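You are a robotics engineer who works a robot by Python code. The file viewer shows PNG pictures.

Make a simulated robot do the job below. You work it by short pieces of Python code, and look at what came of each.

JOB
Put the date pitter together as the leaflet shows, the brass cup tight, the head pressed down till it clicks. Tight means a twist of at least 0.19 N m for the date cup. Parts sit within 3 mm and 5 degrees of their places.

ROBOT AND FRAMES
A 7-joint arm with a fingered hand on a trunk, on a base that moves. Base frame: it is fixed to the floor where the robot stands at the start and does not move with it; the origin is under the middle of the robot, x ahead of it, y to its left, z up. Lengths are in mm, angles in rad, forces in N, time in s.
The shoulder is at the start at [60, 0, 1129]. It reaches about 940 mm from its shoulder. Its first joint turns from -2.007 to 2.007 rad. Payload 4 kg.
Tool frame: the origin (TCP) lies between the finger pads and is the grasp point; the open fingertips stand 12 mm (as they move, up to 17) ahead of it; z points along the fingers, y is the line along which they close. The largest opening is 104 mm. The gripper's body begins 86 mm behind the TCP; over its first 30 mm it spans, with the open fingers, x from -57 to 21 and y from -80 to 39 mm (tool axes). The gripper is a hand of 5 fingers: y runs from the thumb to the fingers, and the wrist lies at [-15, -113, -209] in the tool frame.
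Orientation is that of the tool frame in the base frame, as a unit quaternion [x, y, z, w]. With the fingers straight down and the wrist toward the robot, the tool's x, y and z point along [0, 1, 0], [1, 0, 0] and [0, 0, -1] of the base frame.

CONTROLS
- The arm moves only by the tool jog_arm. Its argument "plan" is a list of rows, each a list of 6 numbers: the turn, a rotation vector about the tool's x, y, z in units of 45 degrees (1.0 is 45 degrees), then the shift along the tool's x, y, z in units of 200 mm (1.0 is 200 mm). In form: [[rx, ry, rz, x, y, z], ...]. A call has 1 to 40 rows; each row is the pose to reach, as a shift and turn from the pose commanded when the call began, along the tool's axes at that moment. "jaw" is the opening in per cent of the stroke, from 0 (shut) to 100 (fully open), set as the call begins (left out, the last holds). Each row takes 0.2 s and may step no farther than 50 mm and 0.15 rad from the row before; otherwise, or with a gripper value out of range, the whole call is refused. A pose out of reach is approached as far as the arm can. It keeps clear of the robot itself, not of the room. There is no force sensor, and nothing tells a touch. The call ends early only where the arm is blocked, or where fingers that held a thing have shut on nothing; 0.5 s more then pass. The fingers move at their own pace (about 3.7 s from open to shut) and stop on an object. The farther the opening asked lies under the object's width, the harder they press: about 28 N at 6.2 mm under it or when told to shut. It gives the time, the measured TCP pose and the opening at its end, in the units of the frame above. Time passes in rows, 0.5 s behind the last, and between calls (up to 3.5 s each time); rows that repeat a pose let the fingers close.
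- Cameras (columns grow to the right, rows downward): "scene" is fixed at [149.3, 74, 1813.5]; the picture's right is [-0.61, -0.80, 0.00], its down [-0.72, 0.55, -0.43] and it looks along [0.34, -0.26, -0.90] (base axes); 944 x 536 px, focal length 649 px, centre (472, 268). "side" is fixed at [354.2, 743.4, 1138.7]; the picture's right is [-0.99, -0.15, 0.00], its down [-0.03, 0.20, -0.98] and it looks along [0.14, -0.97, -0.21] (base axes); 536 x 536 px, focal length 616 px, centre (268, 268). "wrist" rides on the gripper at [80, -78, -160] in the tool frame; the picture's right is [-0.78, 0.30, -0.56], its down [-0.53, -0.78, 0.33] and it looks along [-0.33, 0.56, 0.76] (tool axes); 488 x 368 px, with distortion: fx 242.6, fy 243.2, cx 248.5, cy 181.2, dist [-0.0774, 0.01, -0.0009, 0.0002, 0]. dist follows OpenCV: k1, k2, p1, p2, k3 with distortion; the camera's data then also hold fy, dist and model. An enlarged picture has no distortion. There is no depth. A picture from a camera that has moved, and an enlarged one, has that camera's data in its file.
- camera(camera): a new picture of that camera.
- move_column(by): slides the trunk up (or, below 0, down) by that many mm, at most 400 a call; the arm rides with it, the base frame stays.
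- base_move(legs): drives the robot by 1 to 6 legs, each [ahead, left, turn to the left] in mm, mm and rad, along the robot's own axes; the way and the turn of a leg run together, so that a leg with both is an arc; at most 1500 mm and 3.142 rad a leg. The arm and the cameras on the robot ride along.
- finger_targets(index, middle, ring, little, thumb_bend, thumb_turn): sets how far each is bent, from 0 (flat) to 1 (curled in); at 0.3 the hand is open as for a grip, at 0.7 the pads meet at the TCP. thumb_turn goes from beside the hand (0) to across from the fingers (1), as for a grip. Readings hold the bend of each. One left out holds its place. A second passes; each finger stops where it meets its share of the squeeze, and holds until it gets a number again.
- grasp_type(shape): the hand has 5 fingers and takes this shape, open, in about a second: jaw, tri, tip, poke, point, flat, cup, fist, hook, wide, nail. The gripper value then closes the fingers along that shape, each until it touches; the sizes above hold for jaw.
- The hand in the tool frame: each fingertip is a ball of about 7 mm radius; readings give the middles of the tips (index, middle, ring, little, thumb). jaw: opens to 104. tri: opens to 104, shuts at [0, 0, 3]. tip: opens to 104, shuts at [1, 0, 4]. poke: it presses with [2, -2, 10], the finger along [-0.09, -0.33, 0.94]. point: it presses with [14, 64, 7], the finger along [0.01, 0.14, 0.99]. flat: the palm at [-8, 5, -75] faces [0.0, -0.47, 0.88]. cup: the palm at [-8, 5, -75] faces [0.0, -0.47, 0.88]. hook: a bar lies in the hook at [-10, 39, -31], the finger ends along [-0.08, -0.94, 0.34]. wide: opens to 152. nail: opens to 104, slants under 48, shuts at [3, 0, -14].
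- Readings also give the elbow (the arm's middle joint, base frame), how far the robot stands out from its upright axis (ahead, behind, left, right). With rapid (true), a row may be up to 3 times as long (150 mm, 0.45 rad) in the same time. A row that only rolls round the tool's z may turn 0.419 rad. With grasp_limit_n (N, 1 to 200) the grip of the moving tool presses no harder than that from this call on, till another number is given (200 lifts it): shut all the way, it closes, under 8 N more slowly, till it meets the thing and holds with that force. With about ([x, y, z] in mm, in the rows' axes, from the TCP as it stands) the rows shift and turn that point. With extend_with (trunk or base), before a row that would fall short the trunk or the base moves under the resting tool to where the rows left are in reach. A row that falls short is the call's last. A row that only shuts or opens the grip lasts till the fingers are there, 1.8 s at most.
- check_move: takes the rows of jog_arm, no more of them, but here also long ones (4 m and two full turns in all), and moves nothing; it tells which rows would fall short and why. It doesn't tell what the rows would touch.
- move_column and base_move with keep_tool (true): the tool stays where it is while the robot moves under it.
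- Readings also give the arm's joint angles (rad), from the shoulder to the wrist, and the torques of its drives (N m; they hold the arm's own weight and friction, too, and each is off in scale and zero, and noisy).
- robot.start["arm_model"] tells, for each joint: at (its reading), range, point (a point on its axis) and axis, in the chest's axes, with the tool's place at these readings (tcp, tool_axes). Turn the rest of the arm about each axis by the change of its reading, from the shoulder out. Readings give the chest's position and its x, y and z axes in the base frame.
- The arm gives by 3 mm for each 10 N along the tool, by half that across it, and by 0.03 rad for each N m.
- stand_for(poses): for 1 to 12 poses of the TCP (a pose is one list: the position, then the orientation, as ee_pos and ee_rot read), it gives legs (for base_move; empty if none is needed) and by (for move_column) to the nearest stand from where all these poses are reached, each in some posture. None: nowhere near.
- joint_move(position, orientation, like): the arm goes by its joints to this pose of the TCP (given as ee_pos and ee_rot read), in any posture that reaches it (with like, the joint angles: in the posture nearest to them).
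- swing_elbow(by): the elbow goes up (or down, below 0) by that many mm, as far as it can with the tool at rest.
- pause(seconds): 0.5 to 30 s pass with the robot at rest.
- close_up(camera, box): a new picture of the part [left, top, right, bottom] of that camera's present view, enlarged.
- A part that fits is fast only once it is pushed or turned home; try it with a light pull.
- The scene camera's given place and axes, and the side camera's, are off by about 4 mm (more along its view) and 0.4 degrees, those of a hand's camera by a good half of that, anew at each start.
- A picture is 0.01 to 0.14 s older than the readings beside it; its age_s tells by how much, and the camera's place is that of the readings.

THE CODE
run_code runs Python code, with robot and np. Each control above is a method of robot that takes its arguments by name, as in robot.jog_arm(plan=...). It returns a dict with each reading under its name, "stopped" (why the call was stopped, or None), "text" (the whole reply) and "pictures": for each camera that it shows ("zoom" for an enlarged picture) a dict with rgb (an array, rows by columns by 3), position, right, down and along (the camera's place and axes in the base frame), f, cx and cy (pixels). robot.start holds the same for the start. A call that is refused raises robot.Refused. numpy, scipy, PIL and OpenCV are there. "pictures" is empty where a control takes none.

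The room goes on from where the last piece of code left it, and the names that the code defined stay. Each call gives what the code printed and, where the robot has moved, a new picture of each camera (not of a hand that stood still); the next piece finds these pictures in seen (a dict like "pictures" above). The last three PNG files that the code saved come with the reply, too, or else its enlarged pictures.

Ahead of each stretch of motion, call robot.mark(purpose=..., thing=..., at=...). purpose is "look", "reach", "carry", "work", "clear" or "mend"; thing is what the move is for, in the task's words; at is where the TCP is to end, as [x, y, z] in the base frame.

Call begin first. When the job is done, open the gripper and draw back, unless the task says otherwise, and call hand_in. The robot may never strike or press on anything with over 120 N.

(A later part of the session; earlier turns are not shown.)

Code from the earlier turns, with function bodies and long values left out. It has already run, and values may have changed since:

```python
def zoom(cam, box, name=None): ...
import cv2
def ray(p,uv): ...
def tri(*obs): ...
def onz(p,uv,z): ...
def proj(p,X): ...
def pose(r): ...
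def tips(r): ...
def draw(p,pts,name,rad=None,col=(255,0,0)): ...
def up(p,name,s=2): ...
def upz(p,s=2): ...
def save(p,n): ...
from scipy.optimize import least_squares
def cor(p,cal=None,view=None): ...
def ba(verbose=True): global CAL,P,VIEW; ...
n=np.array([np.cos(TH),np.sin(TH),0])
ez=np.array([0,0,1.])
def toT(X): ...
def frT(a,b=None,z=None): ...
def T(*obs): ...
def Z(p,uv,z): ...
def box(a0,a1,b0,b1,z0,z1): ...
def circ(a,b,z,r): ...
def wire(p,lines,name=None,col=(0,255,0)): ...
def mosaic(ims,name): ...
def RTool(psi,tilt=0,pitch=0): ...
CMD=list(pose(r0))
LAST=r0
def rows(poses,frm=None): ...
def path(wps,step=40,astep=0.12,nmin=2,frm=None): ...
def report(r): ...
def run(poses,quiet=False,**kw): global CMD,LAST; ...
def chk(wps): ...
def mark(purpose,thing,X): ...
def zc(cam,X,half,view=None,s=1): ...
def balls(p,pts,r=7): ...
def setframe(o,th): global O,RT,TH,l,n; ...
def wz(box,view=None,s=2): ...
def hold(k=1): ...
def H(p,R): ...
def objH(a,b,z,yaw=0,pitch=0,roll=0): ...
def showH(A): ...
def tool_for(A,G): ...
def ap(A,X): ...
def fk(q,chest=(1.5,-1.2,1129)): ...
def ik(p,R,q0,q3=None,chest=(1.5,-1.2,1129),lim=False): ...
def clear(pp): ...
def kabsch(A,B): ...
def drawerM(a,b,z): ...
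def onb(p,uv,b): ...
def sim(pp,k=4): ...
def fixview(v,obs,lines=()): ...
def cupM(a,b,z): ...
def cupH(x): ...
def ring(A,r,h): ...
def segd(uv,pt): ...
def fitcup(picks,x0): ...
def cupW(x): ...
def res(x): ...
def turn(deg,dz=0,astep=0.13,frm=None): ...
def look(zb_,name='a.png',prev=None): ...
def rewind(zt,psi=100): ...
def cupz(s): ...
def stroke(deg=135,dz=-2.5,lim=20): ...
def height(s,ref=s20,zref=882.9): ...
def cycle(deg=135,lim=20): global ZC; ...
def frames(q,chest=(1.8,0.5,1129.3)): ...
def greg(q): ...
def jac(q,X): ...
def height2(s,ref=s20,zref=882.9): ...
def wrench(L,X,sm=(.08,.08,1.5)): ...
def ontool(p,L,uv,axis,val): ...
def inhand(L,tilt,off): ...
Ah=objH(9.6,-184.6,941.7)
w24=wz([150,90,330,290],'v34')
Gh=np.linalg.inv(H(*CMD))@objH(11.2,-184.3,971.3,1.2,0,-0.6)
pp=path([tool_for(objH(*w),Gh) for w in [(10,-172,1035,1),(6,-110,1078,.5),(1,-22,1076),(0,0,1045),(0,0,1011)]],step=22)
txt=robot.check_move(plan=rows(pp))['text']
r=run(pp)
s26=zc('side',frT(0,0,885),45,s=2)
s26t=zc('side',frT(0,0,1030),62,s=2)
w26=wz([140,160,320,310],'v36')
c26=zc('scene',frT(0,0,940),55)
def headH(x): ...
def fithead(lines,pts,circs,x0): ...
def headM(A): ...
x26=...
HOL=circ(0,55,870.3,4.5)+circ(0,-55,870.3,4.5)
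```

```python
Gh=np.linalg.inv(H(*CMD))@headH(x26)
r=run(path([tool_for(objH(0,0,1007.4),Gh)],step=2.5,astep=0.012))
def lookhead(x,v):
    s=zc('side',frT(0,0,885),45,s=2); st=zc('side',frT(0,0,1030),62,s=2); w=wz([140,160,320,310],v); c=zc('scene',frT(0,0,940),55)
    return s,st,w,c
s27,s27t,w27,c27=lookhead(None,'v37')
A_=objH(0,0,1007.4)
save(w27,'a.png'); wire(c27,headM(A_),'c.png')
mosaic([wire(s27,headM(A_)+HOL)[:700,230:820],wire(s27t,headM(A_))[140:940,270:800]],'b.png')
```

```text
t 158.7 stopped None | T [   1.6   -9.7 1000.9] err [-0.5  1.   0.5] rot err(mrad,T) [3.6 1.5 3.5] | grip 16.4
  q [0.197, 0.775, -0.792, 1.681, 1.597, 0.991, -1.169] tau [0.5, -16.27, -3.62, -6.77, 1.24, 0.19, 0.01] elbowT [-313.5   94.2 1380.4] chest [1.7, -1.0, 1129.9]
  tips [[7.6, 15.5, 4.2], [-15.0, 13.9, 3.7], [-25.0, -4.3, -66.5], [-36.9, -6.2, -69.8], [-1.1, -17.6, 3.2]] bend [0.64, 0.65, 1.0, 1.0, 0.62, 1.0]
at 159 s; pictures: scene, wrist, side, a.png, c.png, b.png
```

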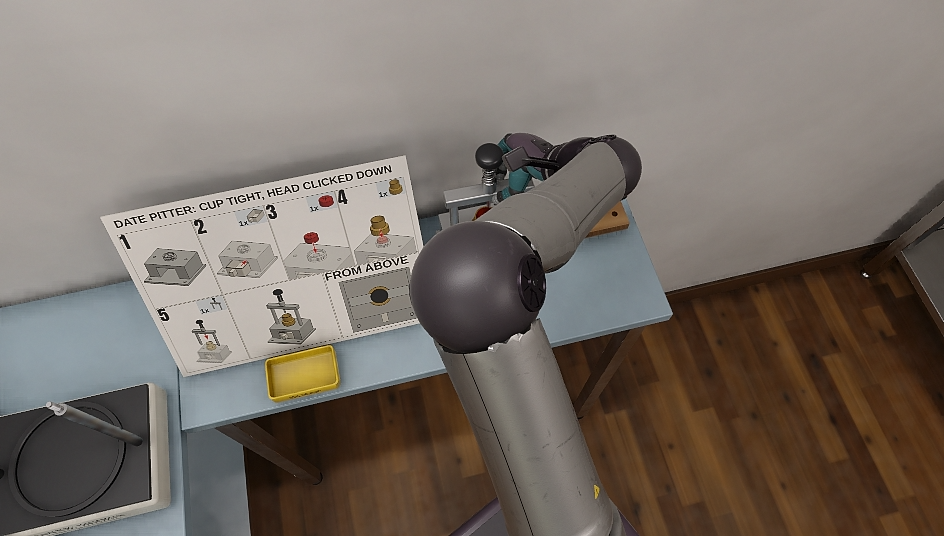

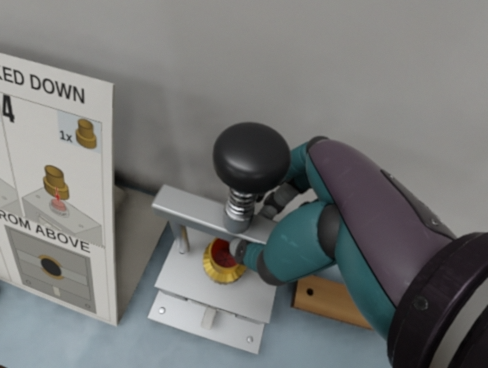

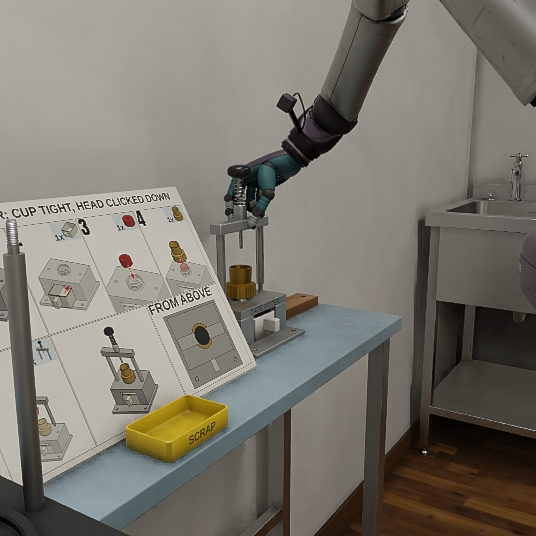

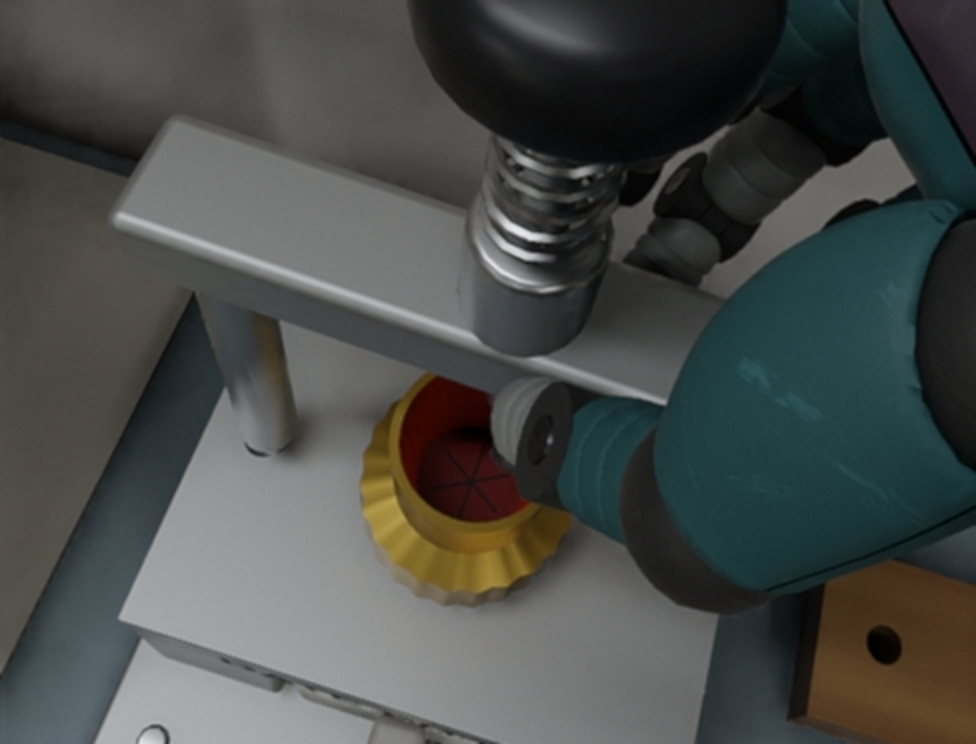

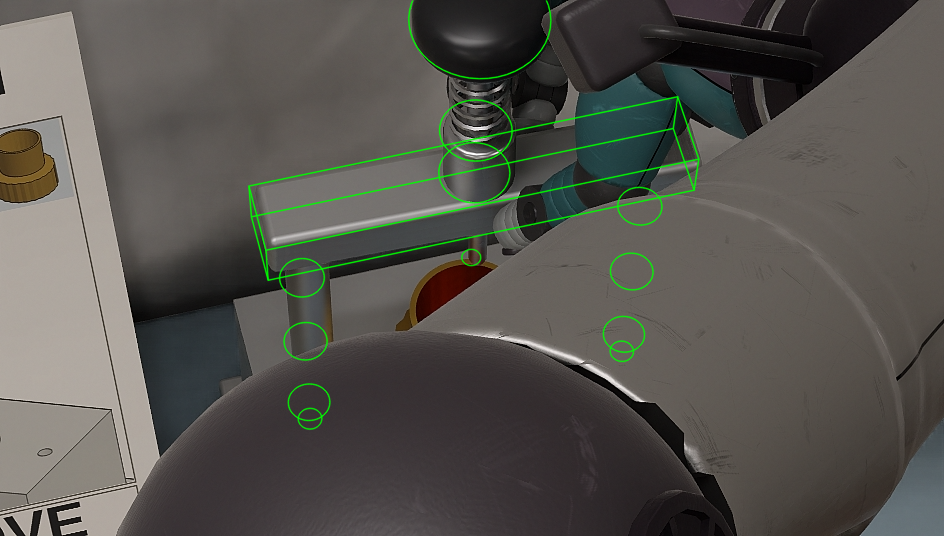

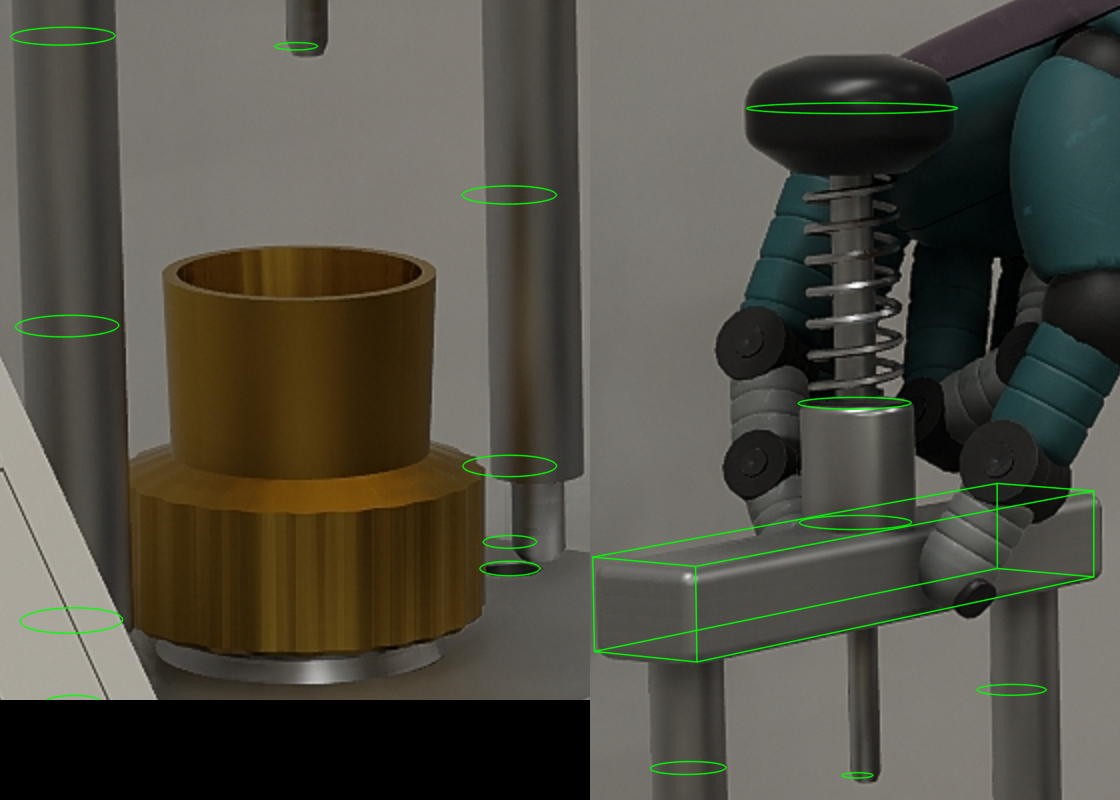

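```python
fixview('v37',[(w27,(120,619),P['base top front L']),(w27,(152,739),P['screw L'])])
x27=fithead([(s27,55,[(294.5,50),(304,400)]),(s27,-55,[(760,50),(766,400)]),(s27t,0,[(537.5,600)]),(s27t,55,[(367,850)]),(s27t,-55,[(705.5,850)]),(w27,55,[(247,340)]),(c27,55,[(310,320)]),(c27,0,[(480,20),(476,255)])],
[(s27,(0,-55,-121.8),(767,474)),(s27,(0,0,-49.8),(537,53)),(s27t,(0,0,79.2),(529,255))],
[(w27,55,-121.8,7,[(270,451),(297,426),(242,432)]),(w27,0,0,10.8,[(523,355),(474,335),(578,335)]),(c27,0,0,10.8,[(477,203),(446,188),(509,188)])],[0,0,1007,0,0,0])
s28,s28t,w28,c28=lookhead(None,'v37')
print(np.abs(s28['rgb'].astype(float)-s27['rgb']).mean())
A_=headH(x27)
mosaic([wire(w28,headM(A_)+HOL)[80:680,60:760],wire(c28,headM(A_)+HOL)[:,220:720]],'a.png')
mosaic([wire(s28,headM(A_)+HOL)[:700,230:820],wire(s28t,headM(A_))[140:940,270:800]],'b.png')
print('tips in head frame',ap(np.linalg.inv(A_),tips(LAST)[[0,1,4]]), wrench(LAST,np.array(LAST['ee_pos'])))
```

```text
v37 [-0.13, 0.07, -0.07] [ 0.5 -0.6 -0.5] [-0.1 -0.5  0.2  0.4]
head [0.24, -1.4, 1006.17, -1.79, 0.84, -0.55] res [ 0.2 -0.1  0.1  0.   0.1  0.2  0.1  0.  -0.  -0.2 -0.4  0.  -0.1 -0.   0.3 -0.2 -0.3  0.  -0.2 -0.2 -0.6 -0.4  0.4 -0.   0.4 -0.1] 
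pins [[-0.04, 52.34, 872.16], [-3.45, -57.6, 873.22]]
0.7932170421214821
tips in head frame [[ 17.3   0.2  -5.3]
 [ 15.6 -20.  -15.4]
 [-15.8  -7.5  -8.9]] ([0.7, -0.1, 1.6], [-0.01, -0.02, 0.01], [0.84, 0.58, 0.81, 0.08, 0.08, 0.1])
at 159 s; pictures: a.png, b.png
```

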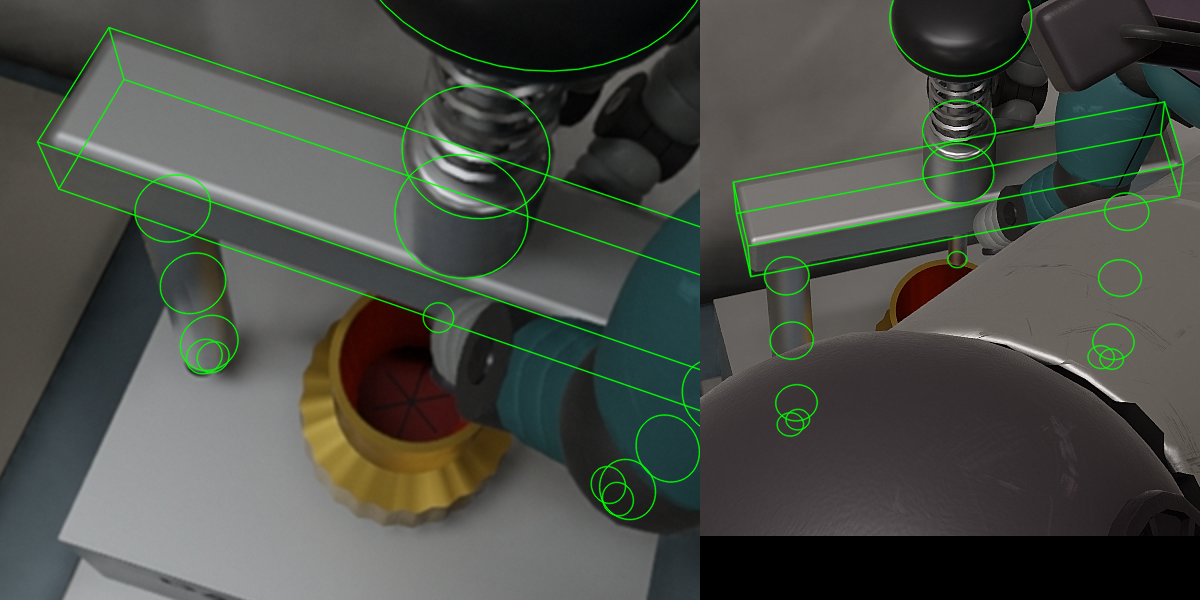

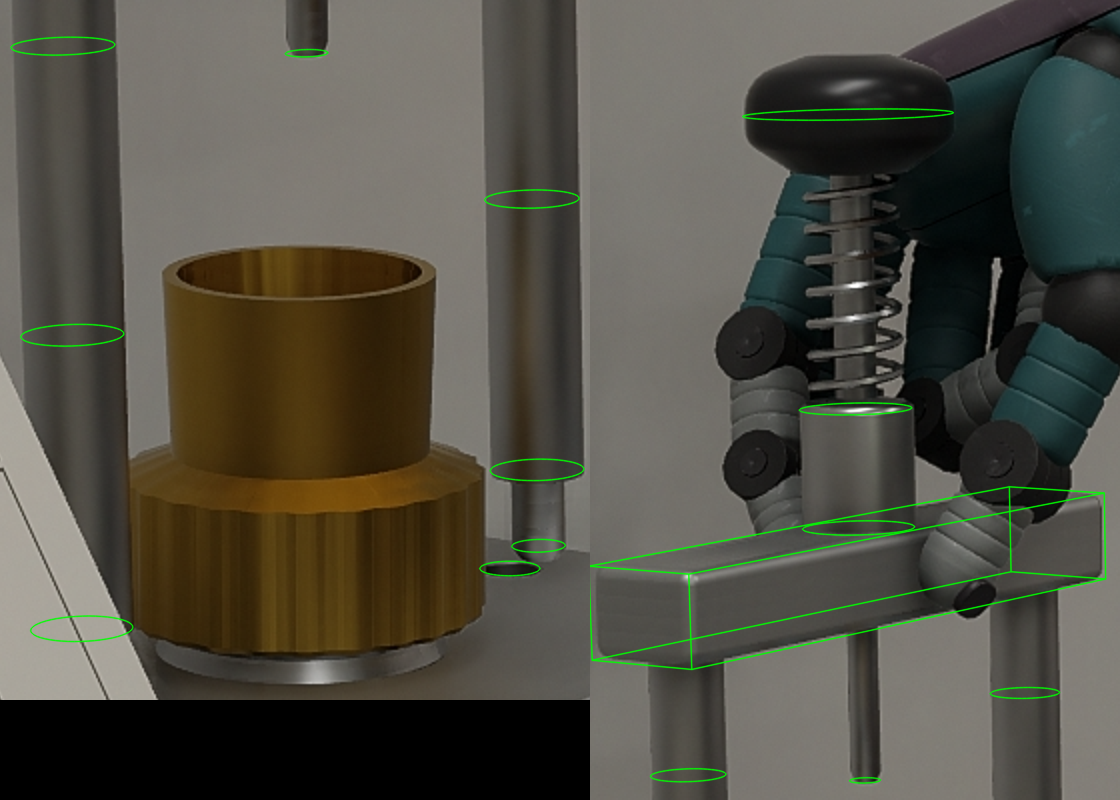

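```python
Gh=np.linalg.inv(H(*CMD))@headH(x27)
r=run(path([tool_for(objH(0,0,1008.4),Gh)],step=2.5,astep=0.014),jaw=0,grasp_limit_n=16)
s29,s29t,w29,c29=lookhead(None,'v39')
A_=objH(0,0,1008.4)
save(w29,'a.png'); wire(c29,headM(A_),'c.png')
mosaic([wire(s29,headM(A_)+HOL)[:700,230:820],wire(s29t,headM(A_))[140:940,270:800]],'b.png')
```

```text
t 160.0 stopped None | T [   3.2   -8.9 1003.3] err [1.  0.3 0.7] rot err(mrad,T) [-0.8  4.2 -3.6] | grip 18.0
  q [0.208, 0.773, -0.785, 1.672, 1.599, 1.007, -1.194] tau [0.91, -16.7, -3.35, -7.32, 1.2, 0.37, 0.05] elbowT [-314.7   96.7 1379.8] chest [1.7, -1.0, 1129.9]
  tips [[9.2, 12.1, 3.3], [-8.4, 15.8, 4.1], [-25.0, -4.3, -66.5], [-38.1, -5.0, -71.3], [-3.8, -19.5, 2.7]] bend [0.66, 0.63, 1.0, 1.0, 0.62, 1.0]
at 160 s; pictures: scene, wrist, side, a.png, c.png, b.png
```

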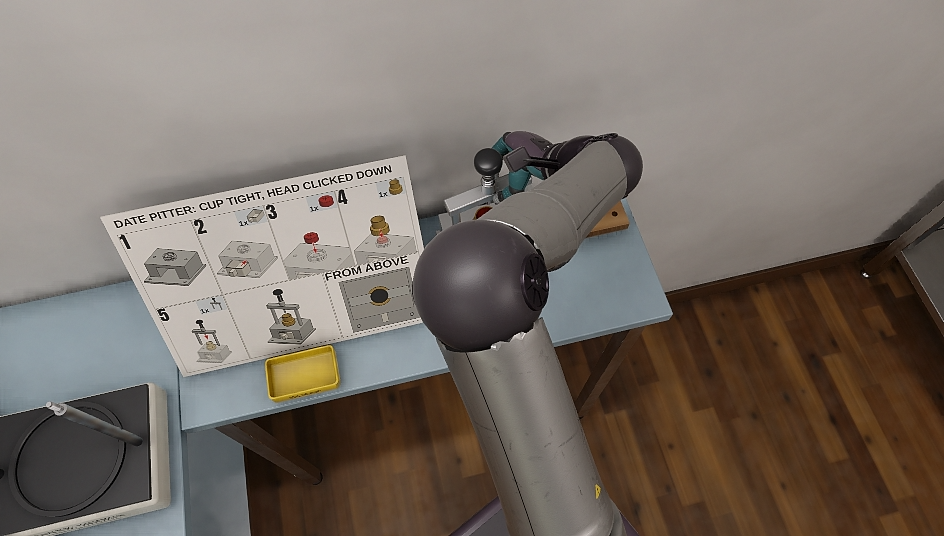

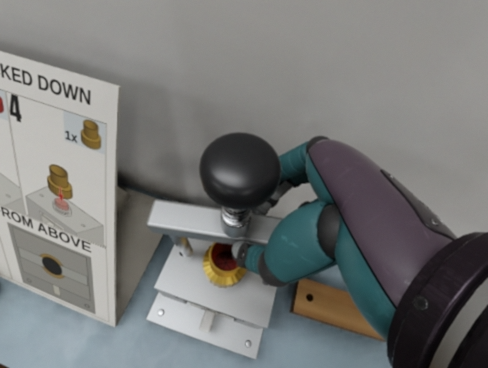

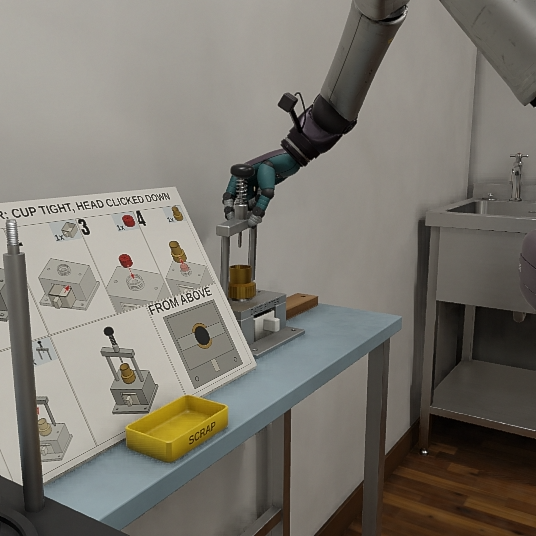

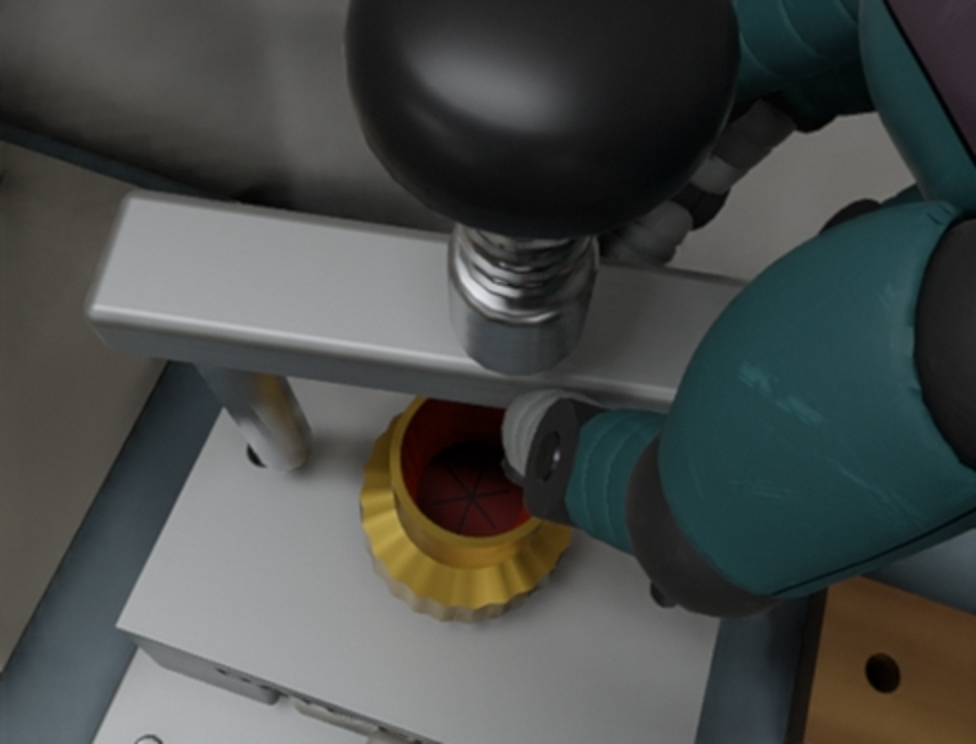

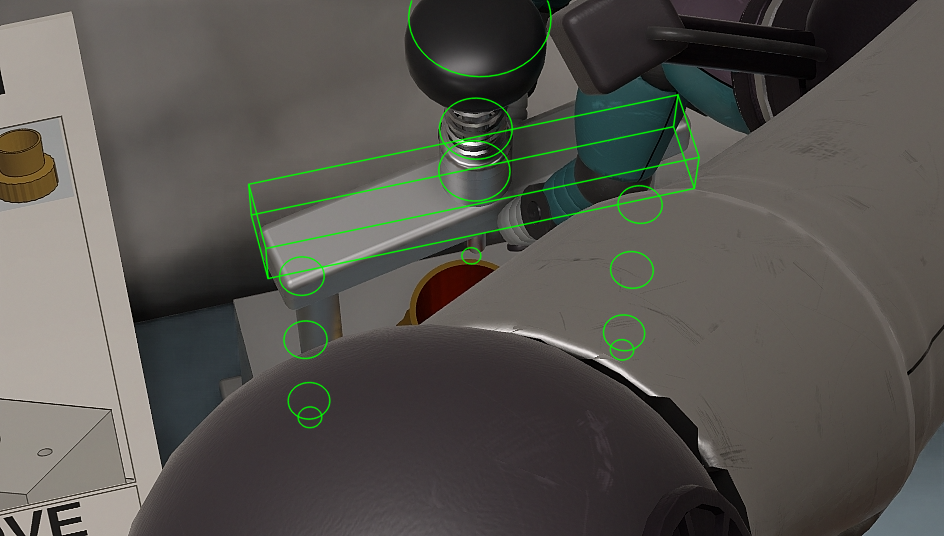

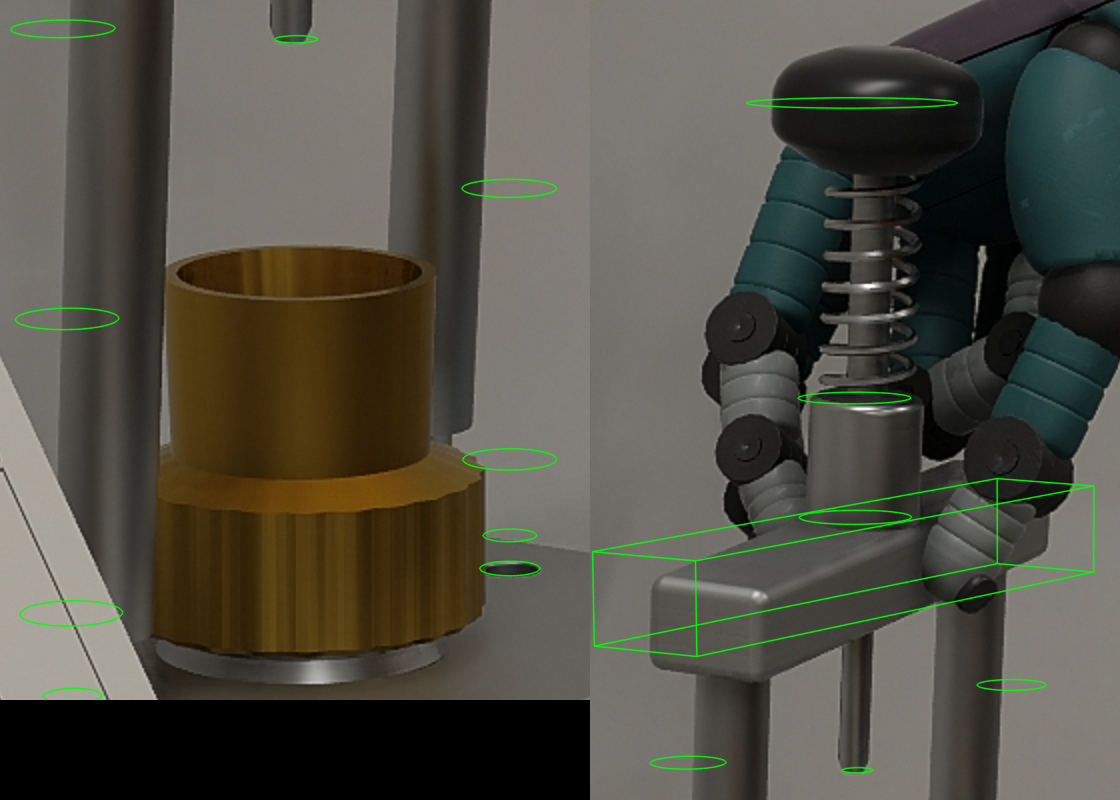

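```python
fixview('v39',[(w29,(117,626),P['base top front L'])])
x29=fithead([(s29,55,[(350,50),(341,400)]),(s29,-55,[(673,50),(667,200)]),(s29t,0,[(544,600)]),(s29t,55,[(412,850)]),(s29t,-55,[(647,850)]),(w29,55,[(258,400)]),(c29,55,[(319,325)]),(c29,0,[(476,45),(476,247)])],
[(s29,(0,0,-49.8),(520,41)),(s29t,(0,0,79.2),(558,251))],
[(w29,55,-121.8,7,[(287,471),(312,446),(260,455)]),(w29,0,0,10.8,[(520,374),(468,352),(577,345)]),(c29,0,0,10.8,[(476,207),(445,192),(508,192)])],[0,0,1007,10,0,0])
A_=headH(x29)
mosaic([wire(w29,headM(A_)+HOL)[80:680,60:760],wire(c29,headM(A_)+HOL)[:,220:720]],'a.png')
mosaic([wire(s29,headM(A_)+HOL)[:700,230:820],wire(s29t,headM(A_))[140:940,270:800]],'b.png')
print('tips in head frame',ap(np.linalg.inv(A_),tips(LAST)[[0,1,4]]), wrench(LAST,np.array(LAST['ee_pos'])))
```

```text
v39 [-0.01, 0.05, -0.03] [0.5 0.1 0.1] [0. 0.]
head [-1.35, -0.25, 1007.59, 9.97, -4.2, -3.17] res [-0.   0.2  0.   0.1 -0.   0.1  0.  -0.3  0.  -0.  -0.1 -0.   0.1 -0.2 -0.2 -0.  -0.3 -0.5 -0.4 -0.2 -0.1 -0.2  0.1  0.3] 
pins [[0.26, 48.29, 871.62], [18.84, -59.96, 877.69]]
tips in head frame [[ 16.5  -1.9  -4.2]
 [ 16.6 -17.1 -13.8]
 [-17.1  -7.3  -7.8]] ([0.0, -0.2, 2.6], [0.01, 0.0, 0.01], [0.84, 0.57, 0.79, 0.08, 0.08, 0.1])
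at 160 s; pictures: a.png, b.png
```

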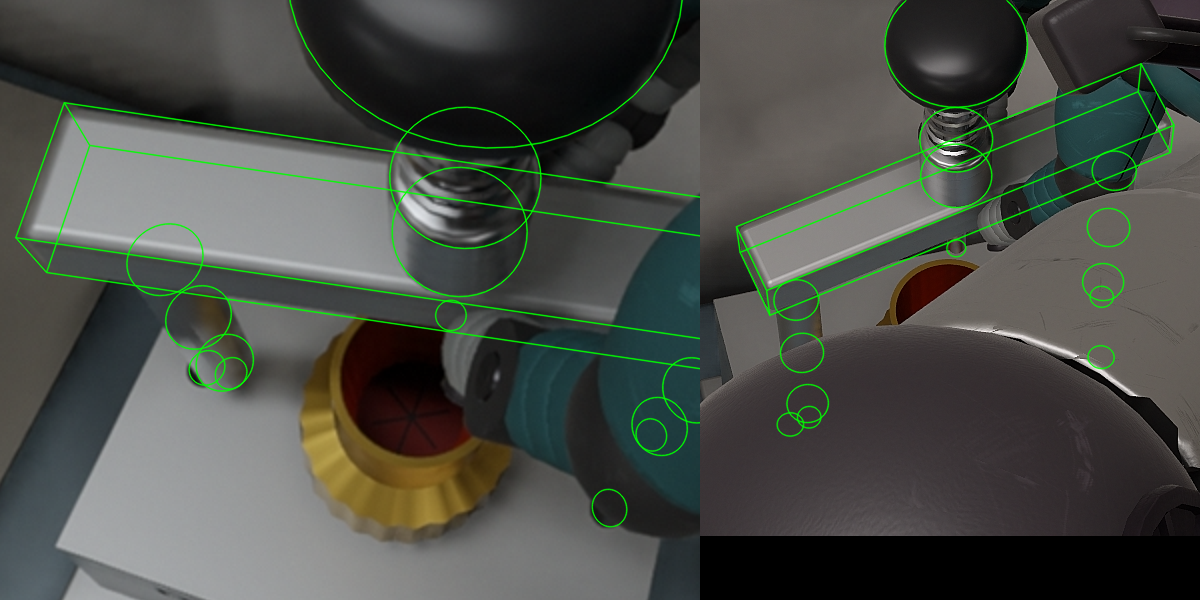

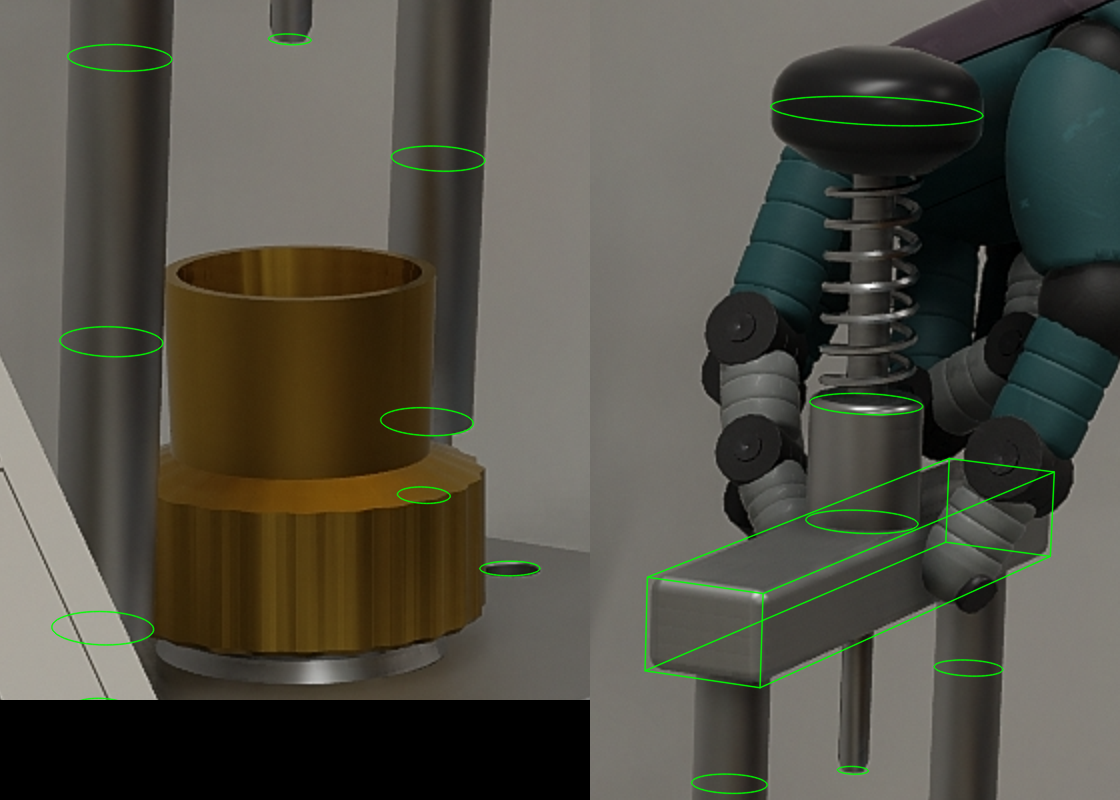

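```python
Gh=np.linalg.inv(H(*CMD))@headH(x29)
tg=tool_for(objH(0,0,1009.5),Gh)
mark('mend','head',tg[0])
r=run(path([(CMD[0]+ez*3,CMD[1]),tg],step=3,astep=0.05))
s30,s30t,w30,c30=lookhead(None,'v40')
A_=objH(0,0,1009.5)
save(w30,'a.png'); wire(c30,headM(A_),'c.png')
mosaic([wire(s30,headM(A_)+HOL)[:700,230:820],wire(s30t,headM(A_))[140:940,270:800]],'b.png')
```

```text
t 162.0 stopped None | T [   1.3   -9.5 1005. ] err [-0.3 -0.3  1.2] rot err(mrad,T) [-0.1 -1.  -1.5] | grip 18.4
  q [0.164, 0.752, -0.808, 1.705, 1.576, 0.93, -0.993] tau [0.8, -16.69, -4.06, -7.59, 0.99, 0.31, 0.04] elbowT [-321.7   99.7 1384. ] chest [1.7, -0.9, 1129.9]
  tips [[8.2, 15.4, 3.2], [-8.0, 15.2, 3.1], [-25.0, -4.3, -66.5], [-38.1, -5.0, -71.3], [1.1, -17.2, 2.7]] bend [0.64, 0.64, 1.0, 1.0, 0.62, 1.0]
at 162 s; pictures: scene, wrist, side, a.png, c.png, b.png
```

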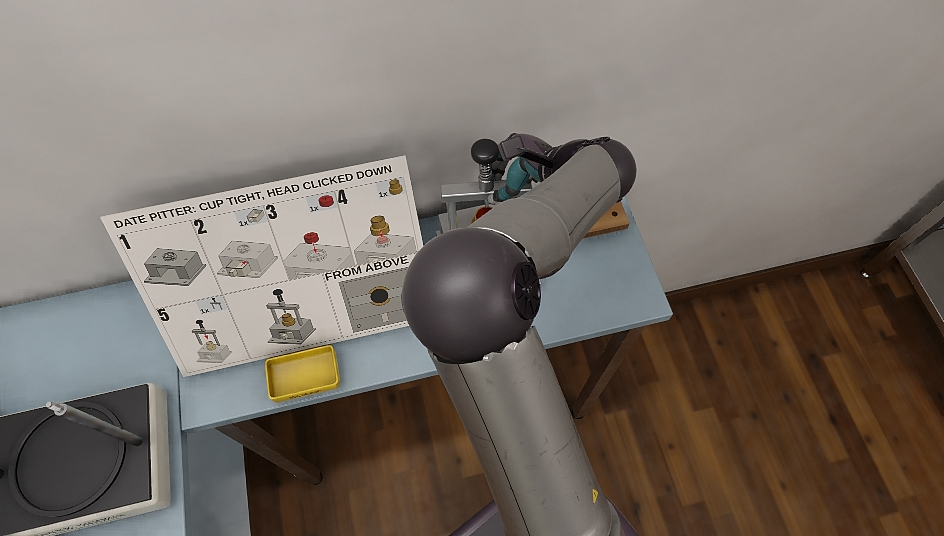

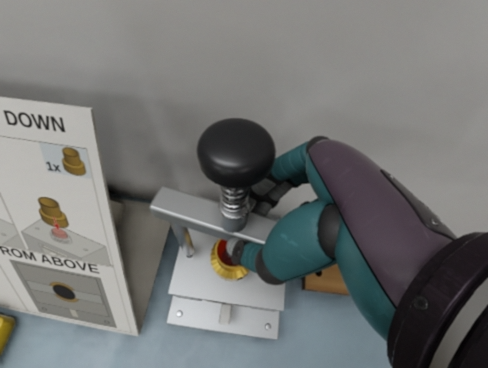

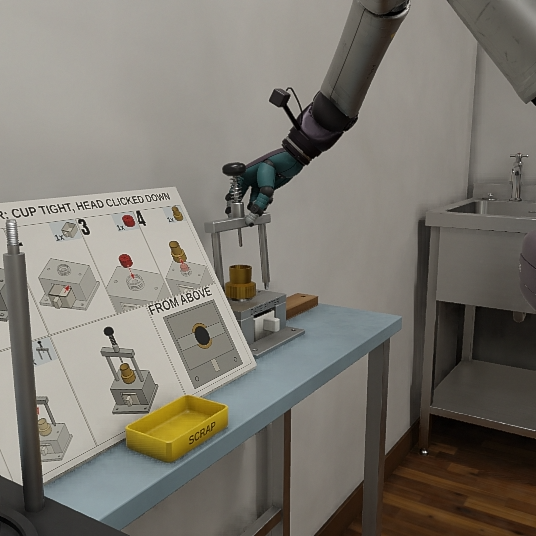

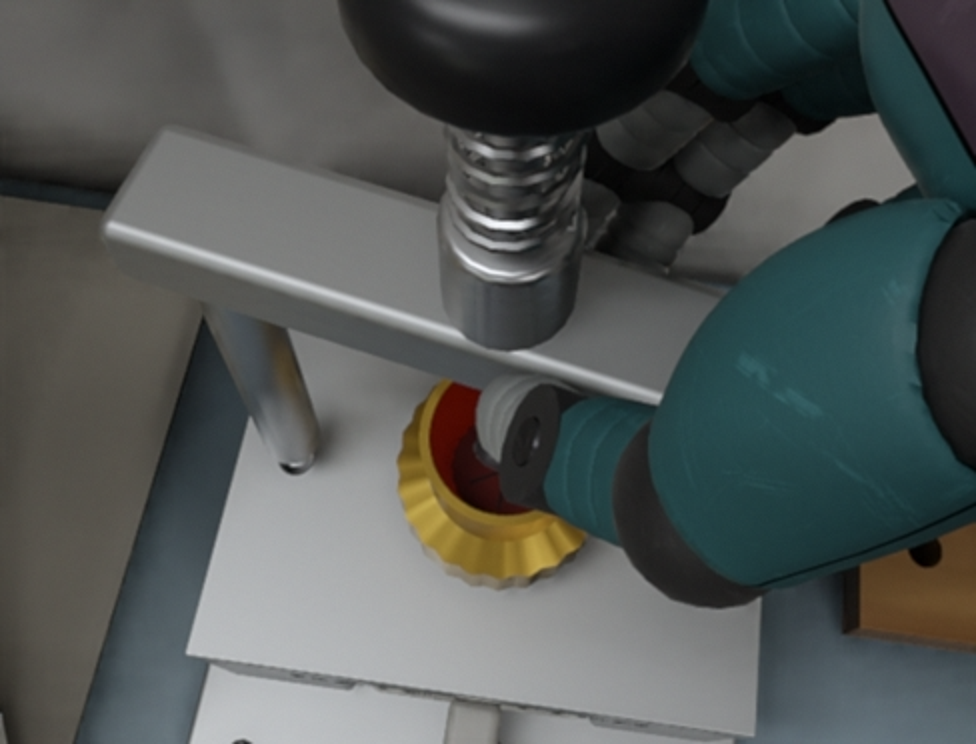

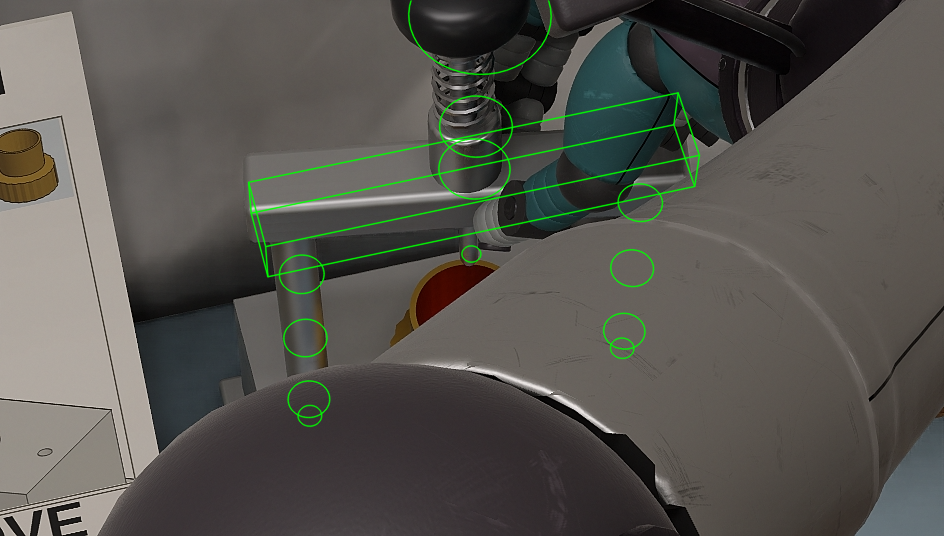

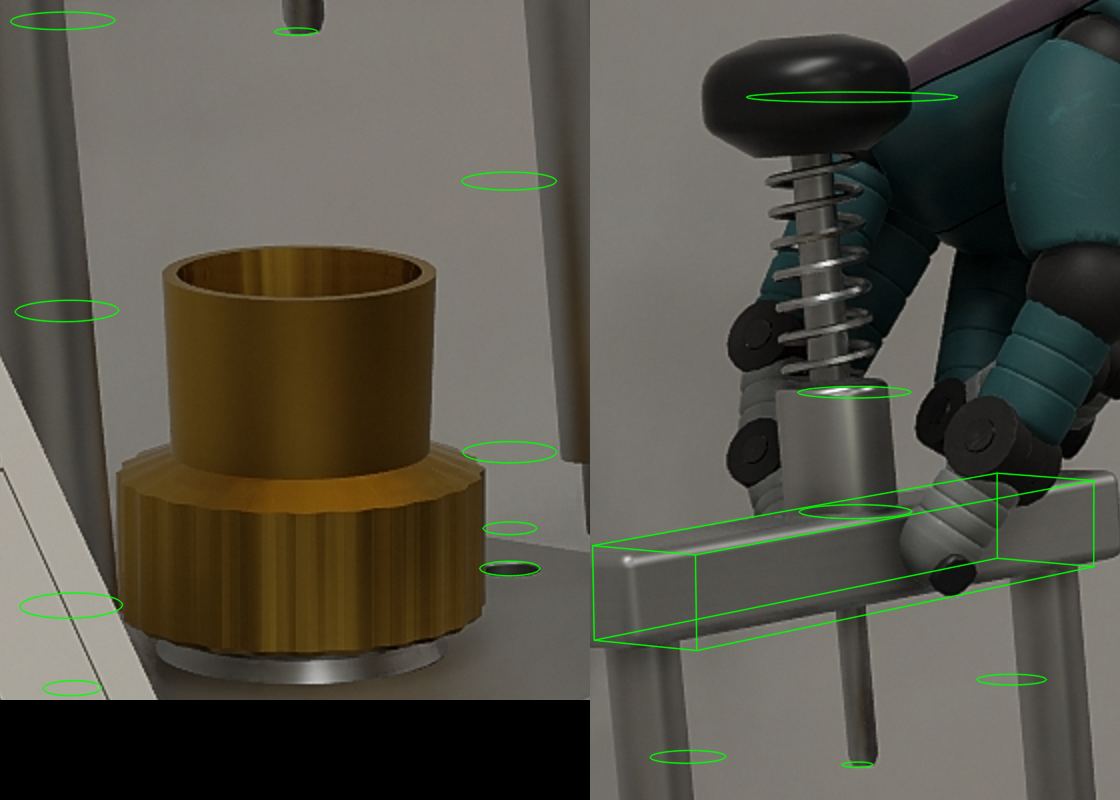

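```python
def shift(a,b,box):
    x0,y0,x1,y1=box;t=cv2.cvtColor(a['rgb'][y0:y1,x0:x1],cv2.COLOR_RGB2GRAY);g=cv2.cvtColor(b['rgb'],cv2.COLOR_RGB2GRAY)
    m=cv2.matchTemplate(g,t,cv2.TM_CCOEFF_NORMED);_,v,_,(x,y)=cv2.minMaxLoc(m);return x-x0,y-y0,round(v,2)
prev=w30;ws=[w30]
for i in range(3):
    r=robot.pause(seconds=0.8); w=wz([140,160,320,310],'v41'); ws.append(w)
    a,b=shift(w30,w,(95,115,260,270)),shift(w30,w,(420,100,600,300))
    print(r['time'],r['fingertips'][:2],r['fingertips'][4],a,b)
    d=shift(prev,w,(95,115,260,270)); prev=w
    if abs(d[0])+abs(d[1])<=1: break
LAST=r
mosaic([w_['rgb'][0:520,60:720] for w_ in (ws[0],ws[-1])],'a.png')
```

```text
162.8 [[8.2, 15.4, 3.2], [-8.0, 15.2, 3.1]] [1.1, -17.2, 2.7] (2, -4, 0.99) (-1, -3, 0.98)
163.6 [[8.2, 15.4, 3.2], [-8.0, 15.2, 3.1]] [1.1, -17.2, 2.7] (1, -1, 1.0) (2, -3, 0.97)
164.4 [[8.2, 15.4, 3.2], [-8.0, 15.2, 3.1]] [1.1, -17.2, 2.7] (1, -1, 1.0) (2, -3, 0.97)
at 164 s; pictures: scene, wrist, side, a.png
```

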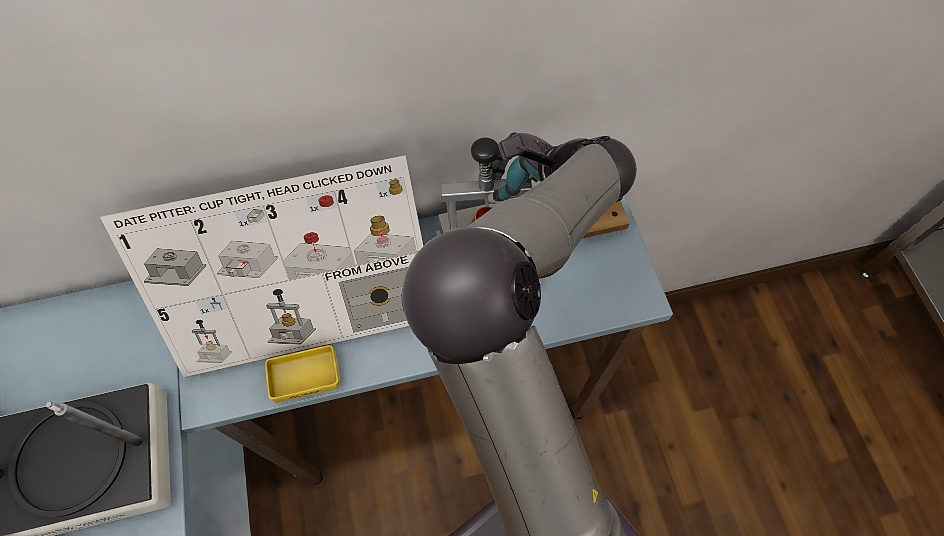

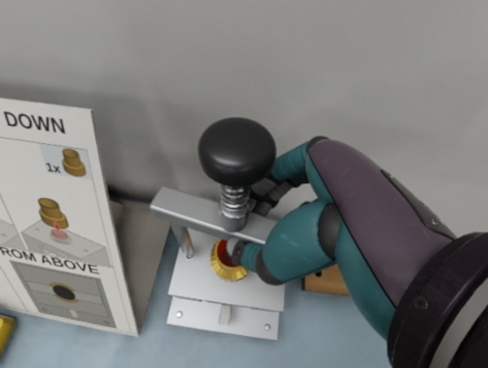

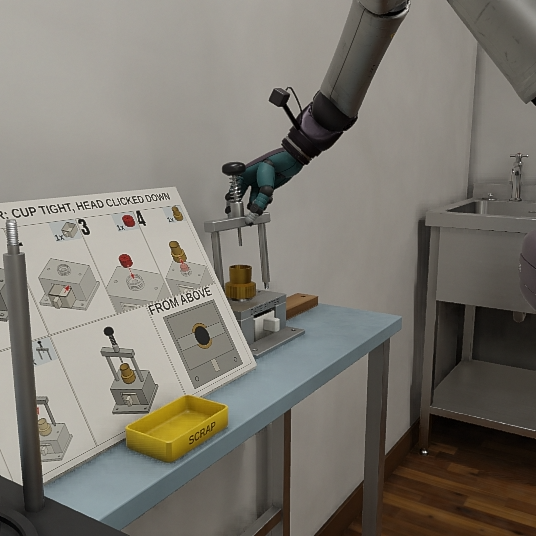

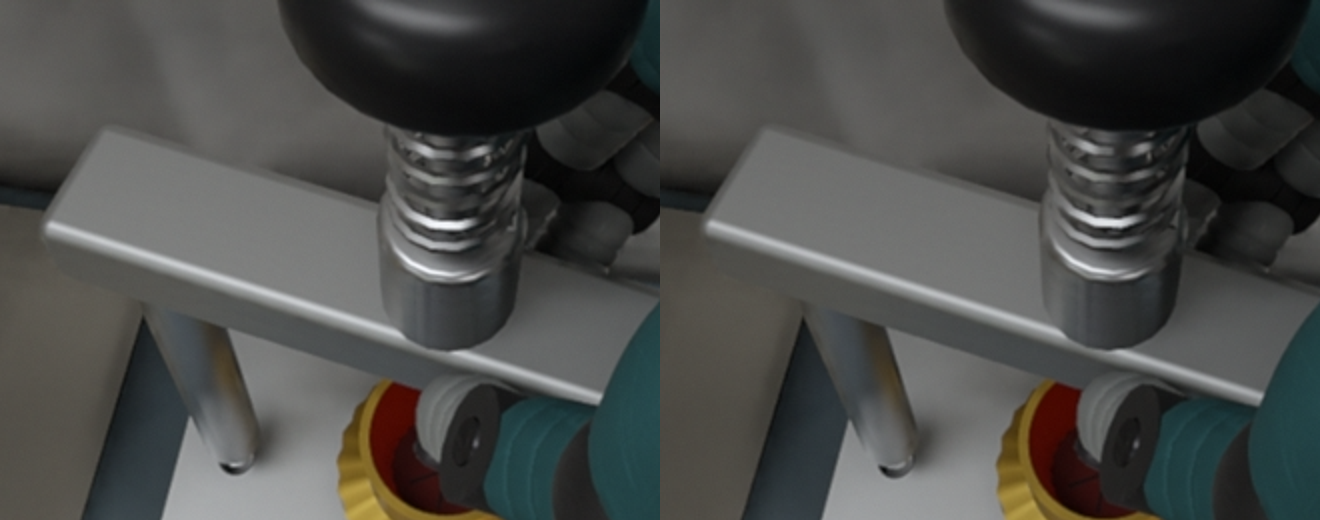

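```python
s31,s31t,w31,c31=lookhead(None,'v41')
save(w31,'a.png'); save(c31,'c.png'); mosaic([s31['rgb'][:700,150:950],s31t['rgb'][140:940,200:850]],'b.png')
```

```text
at 164 s; pictures: a.png, c.png, b.png
```

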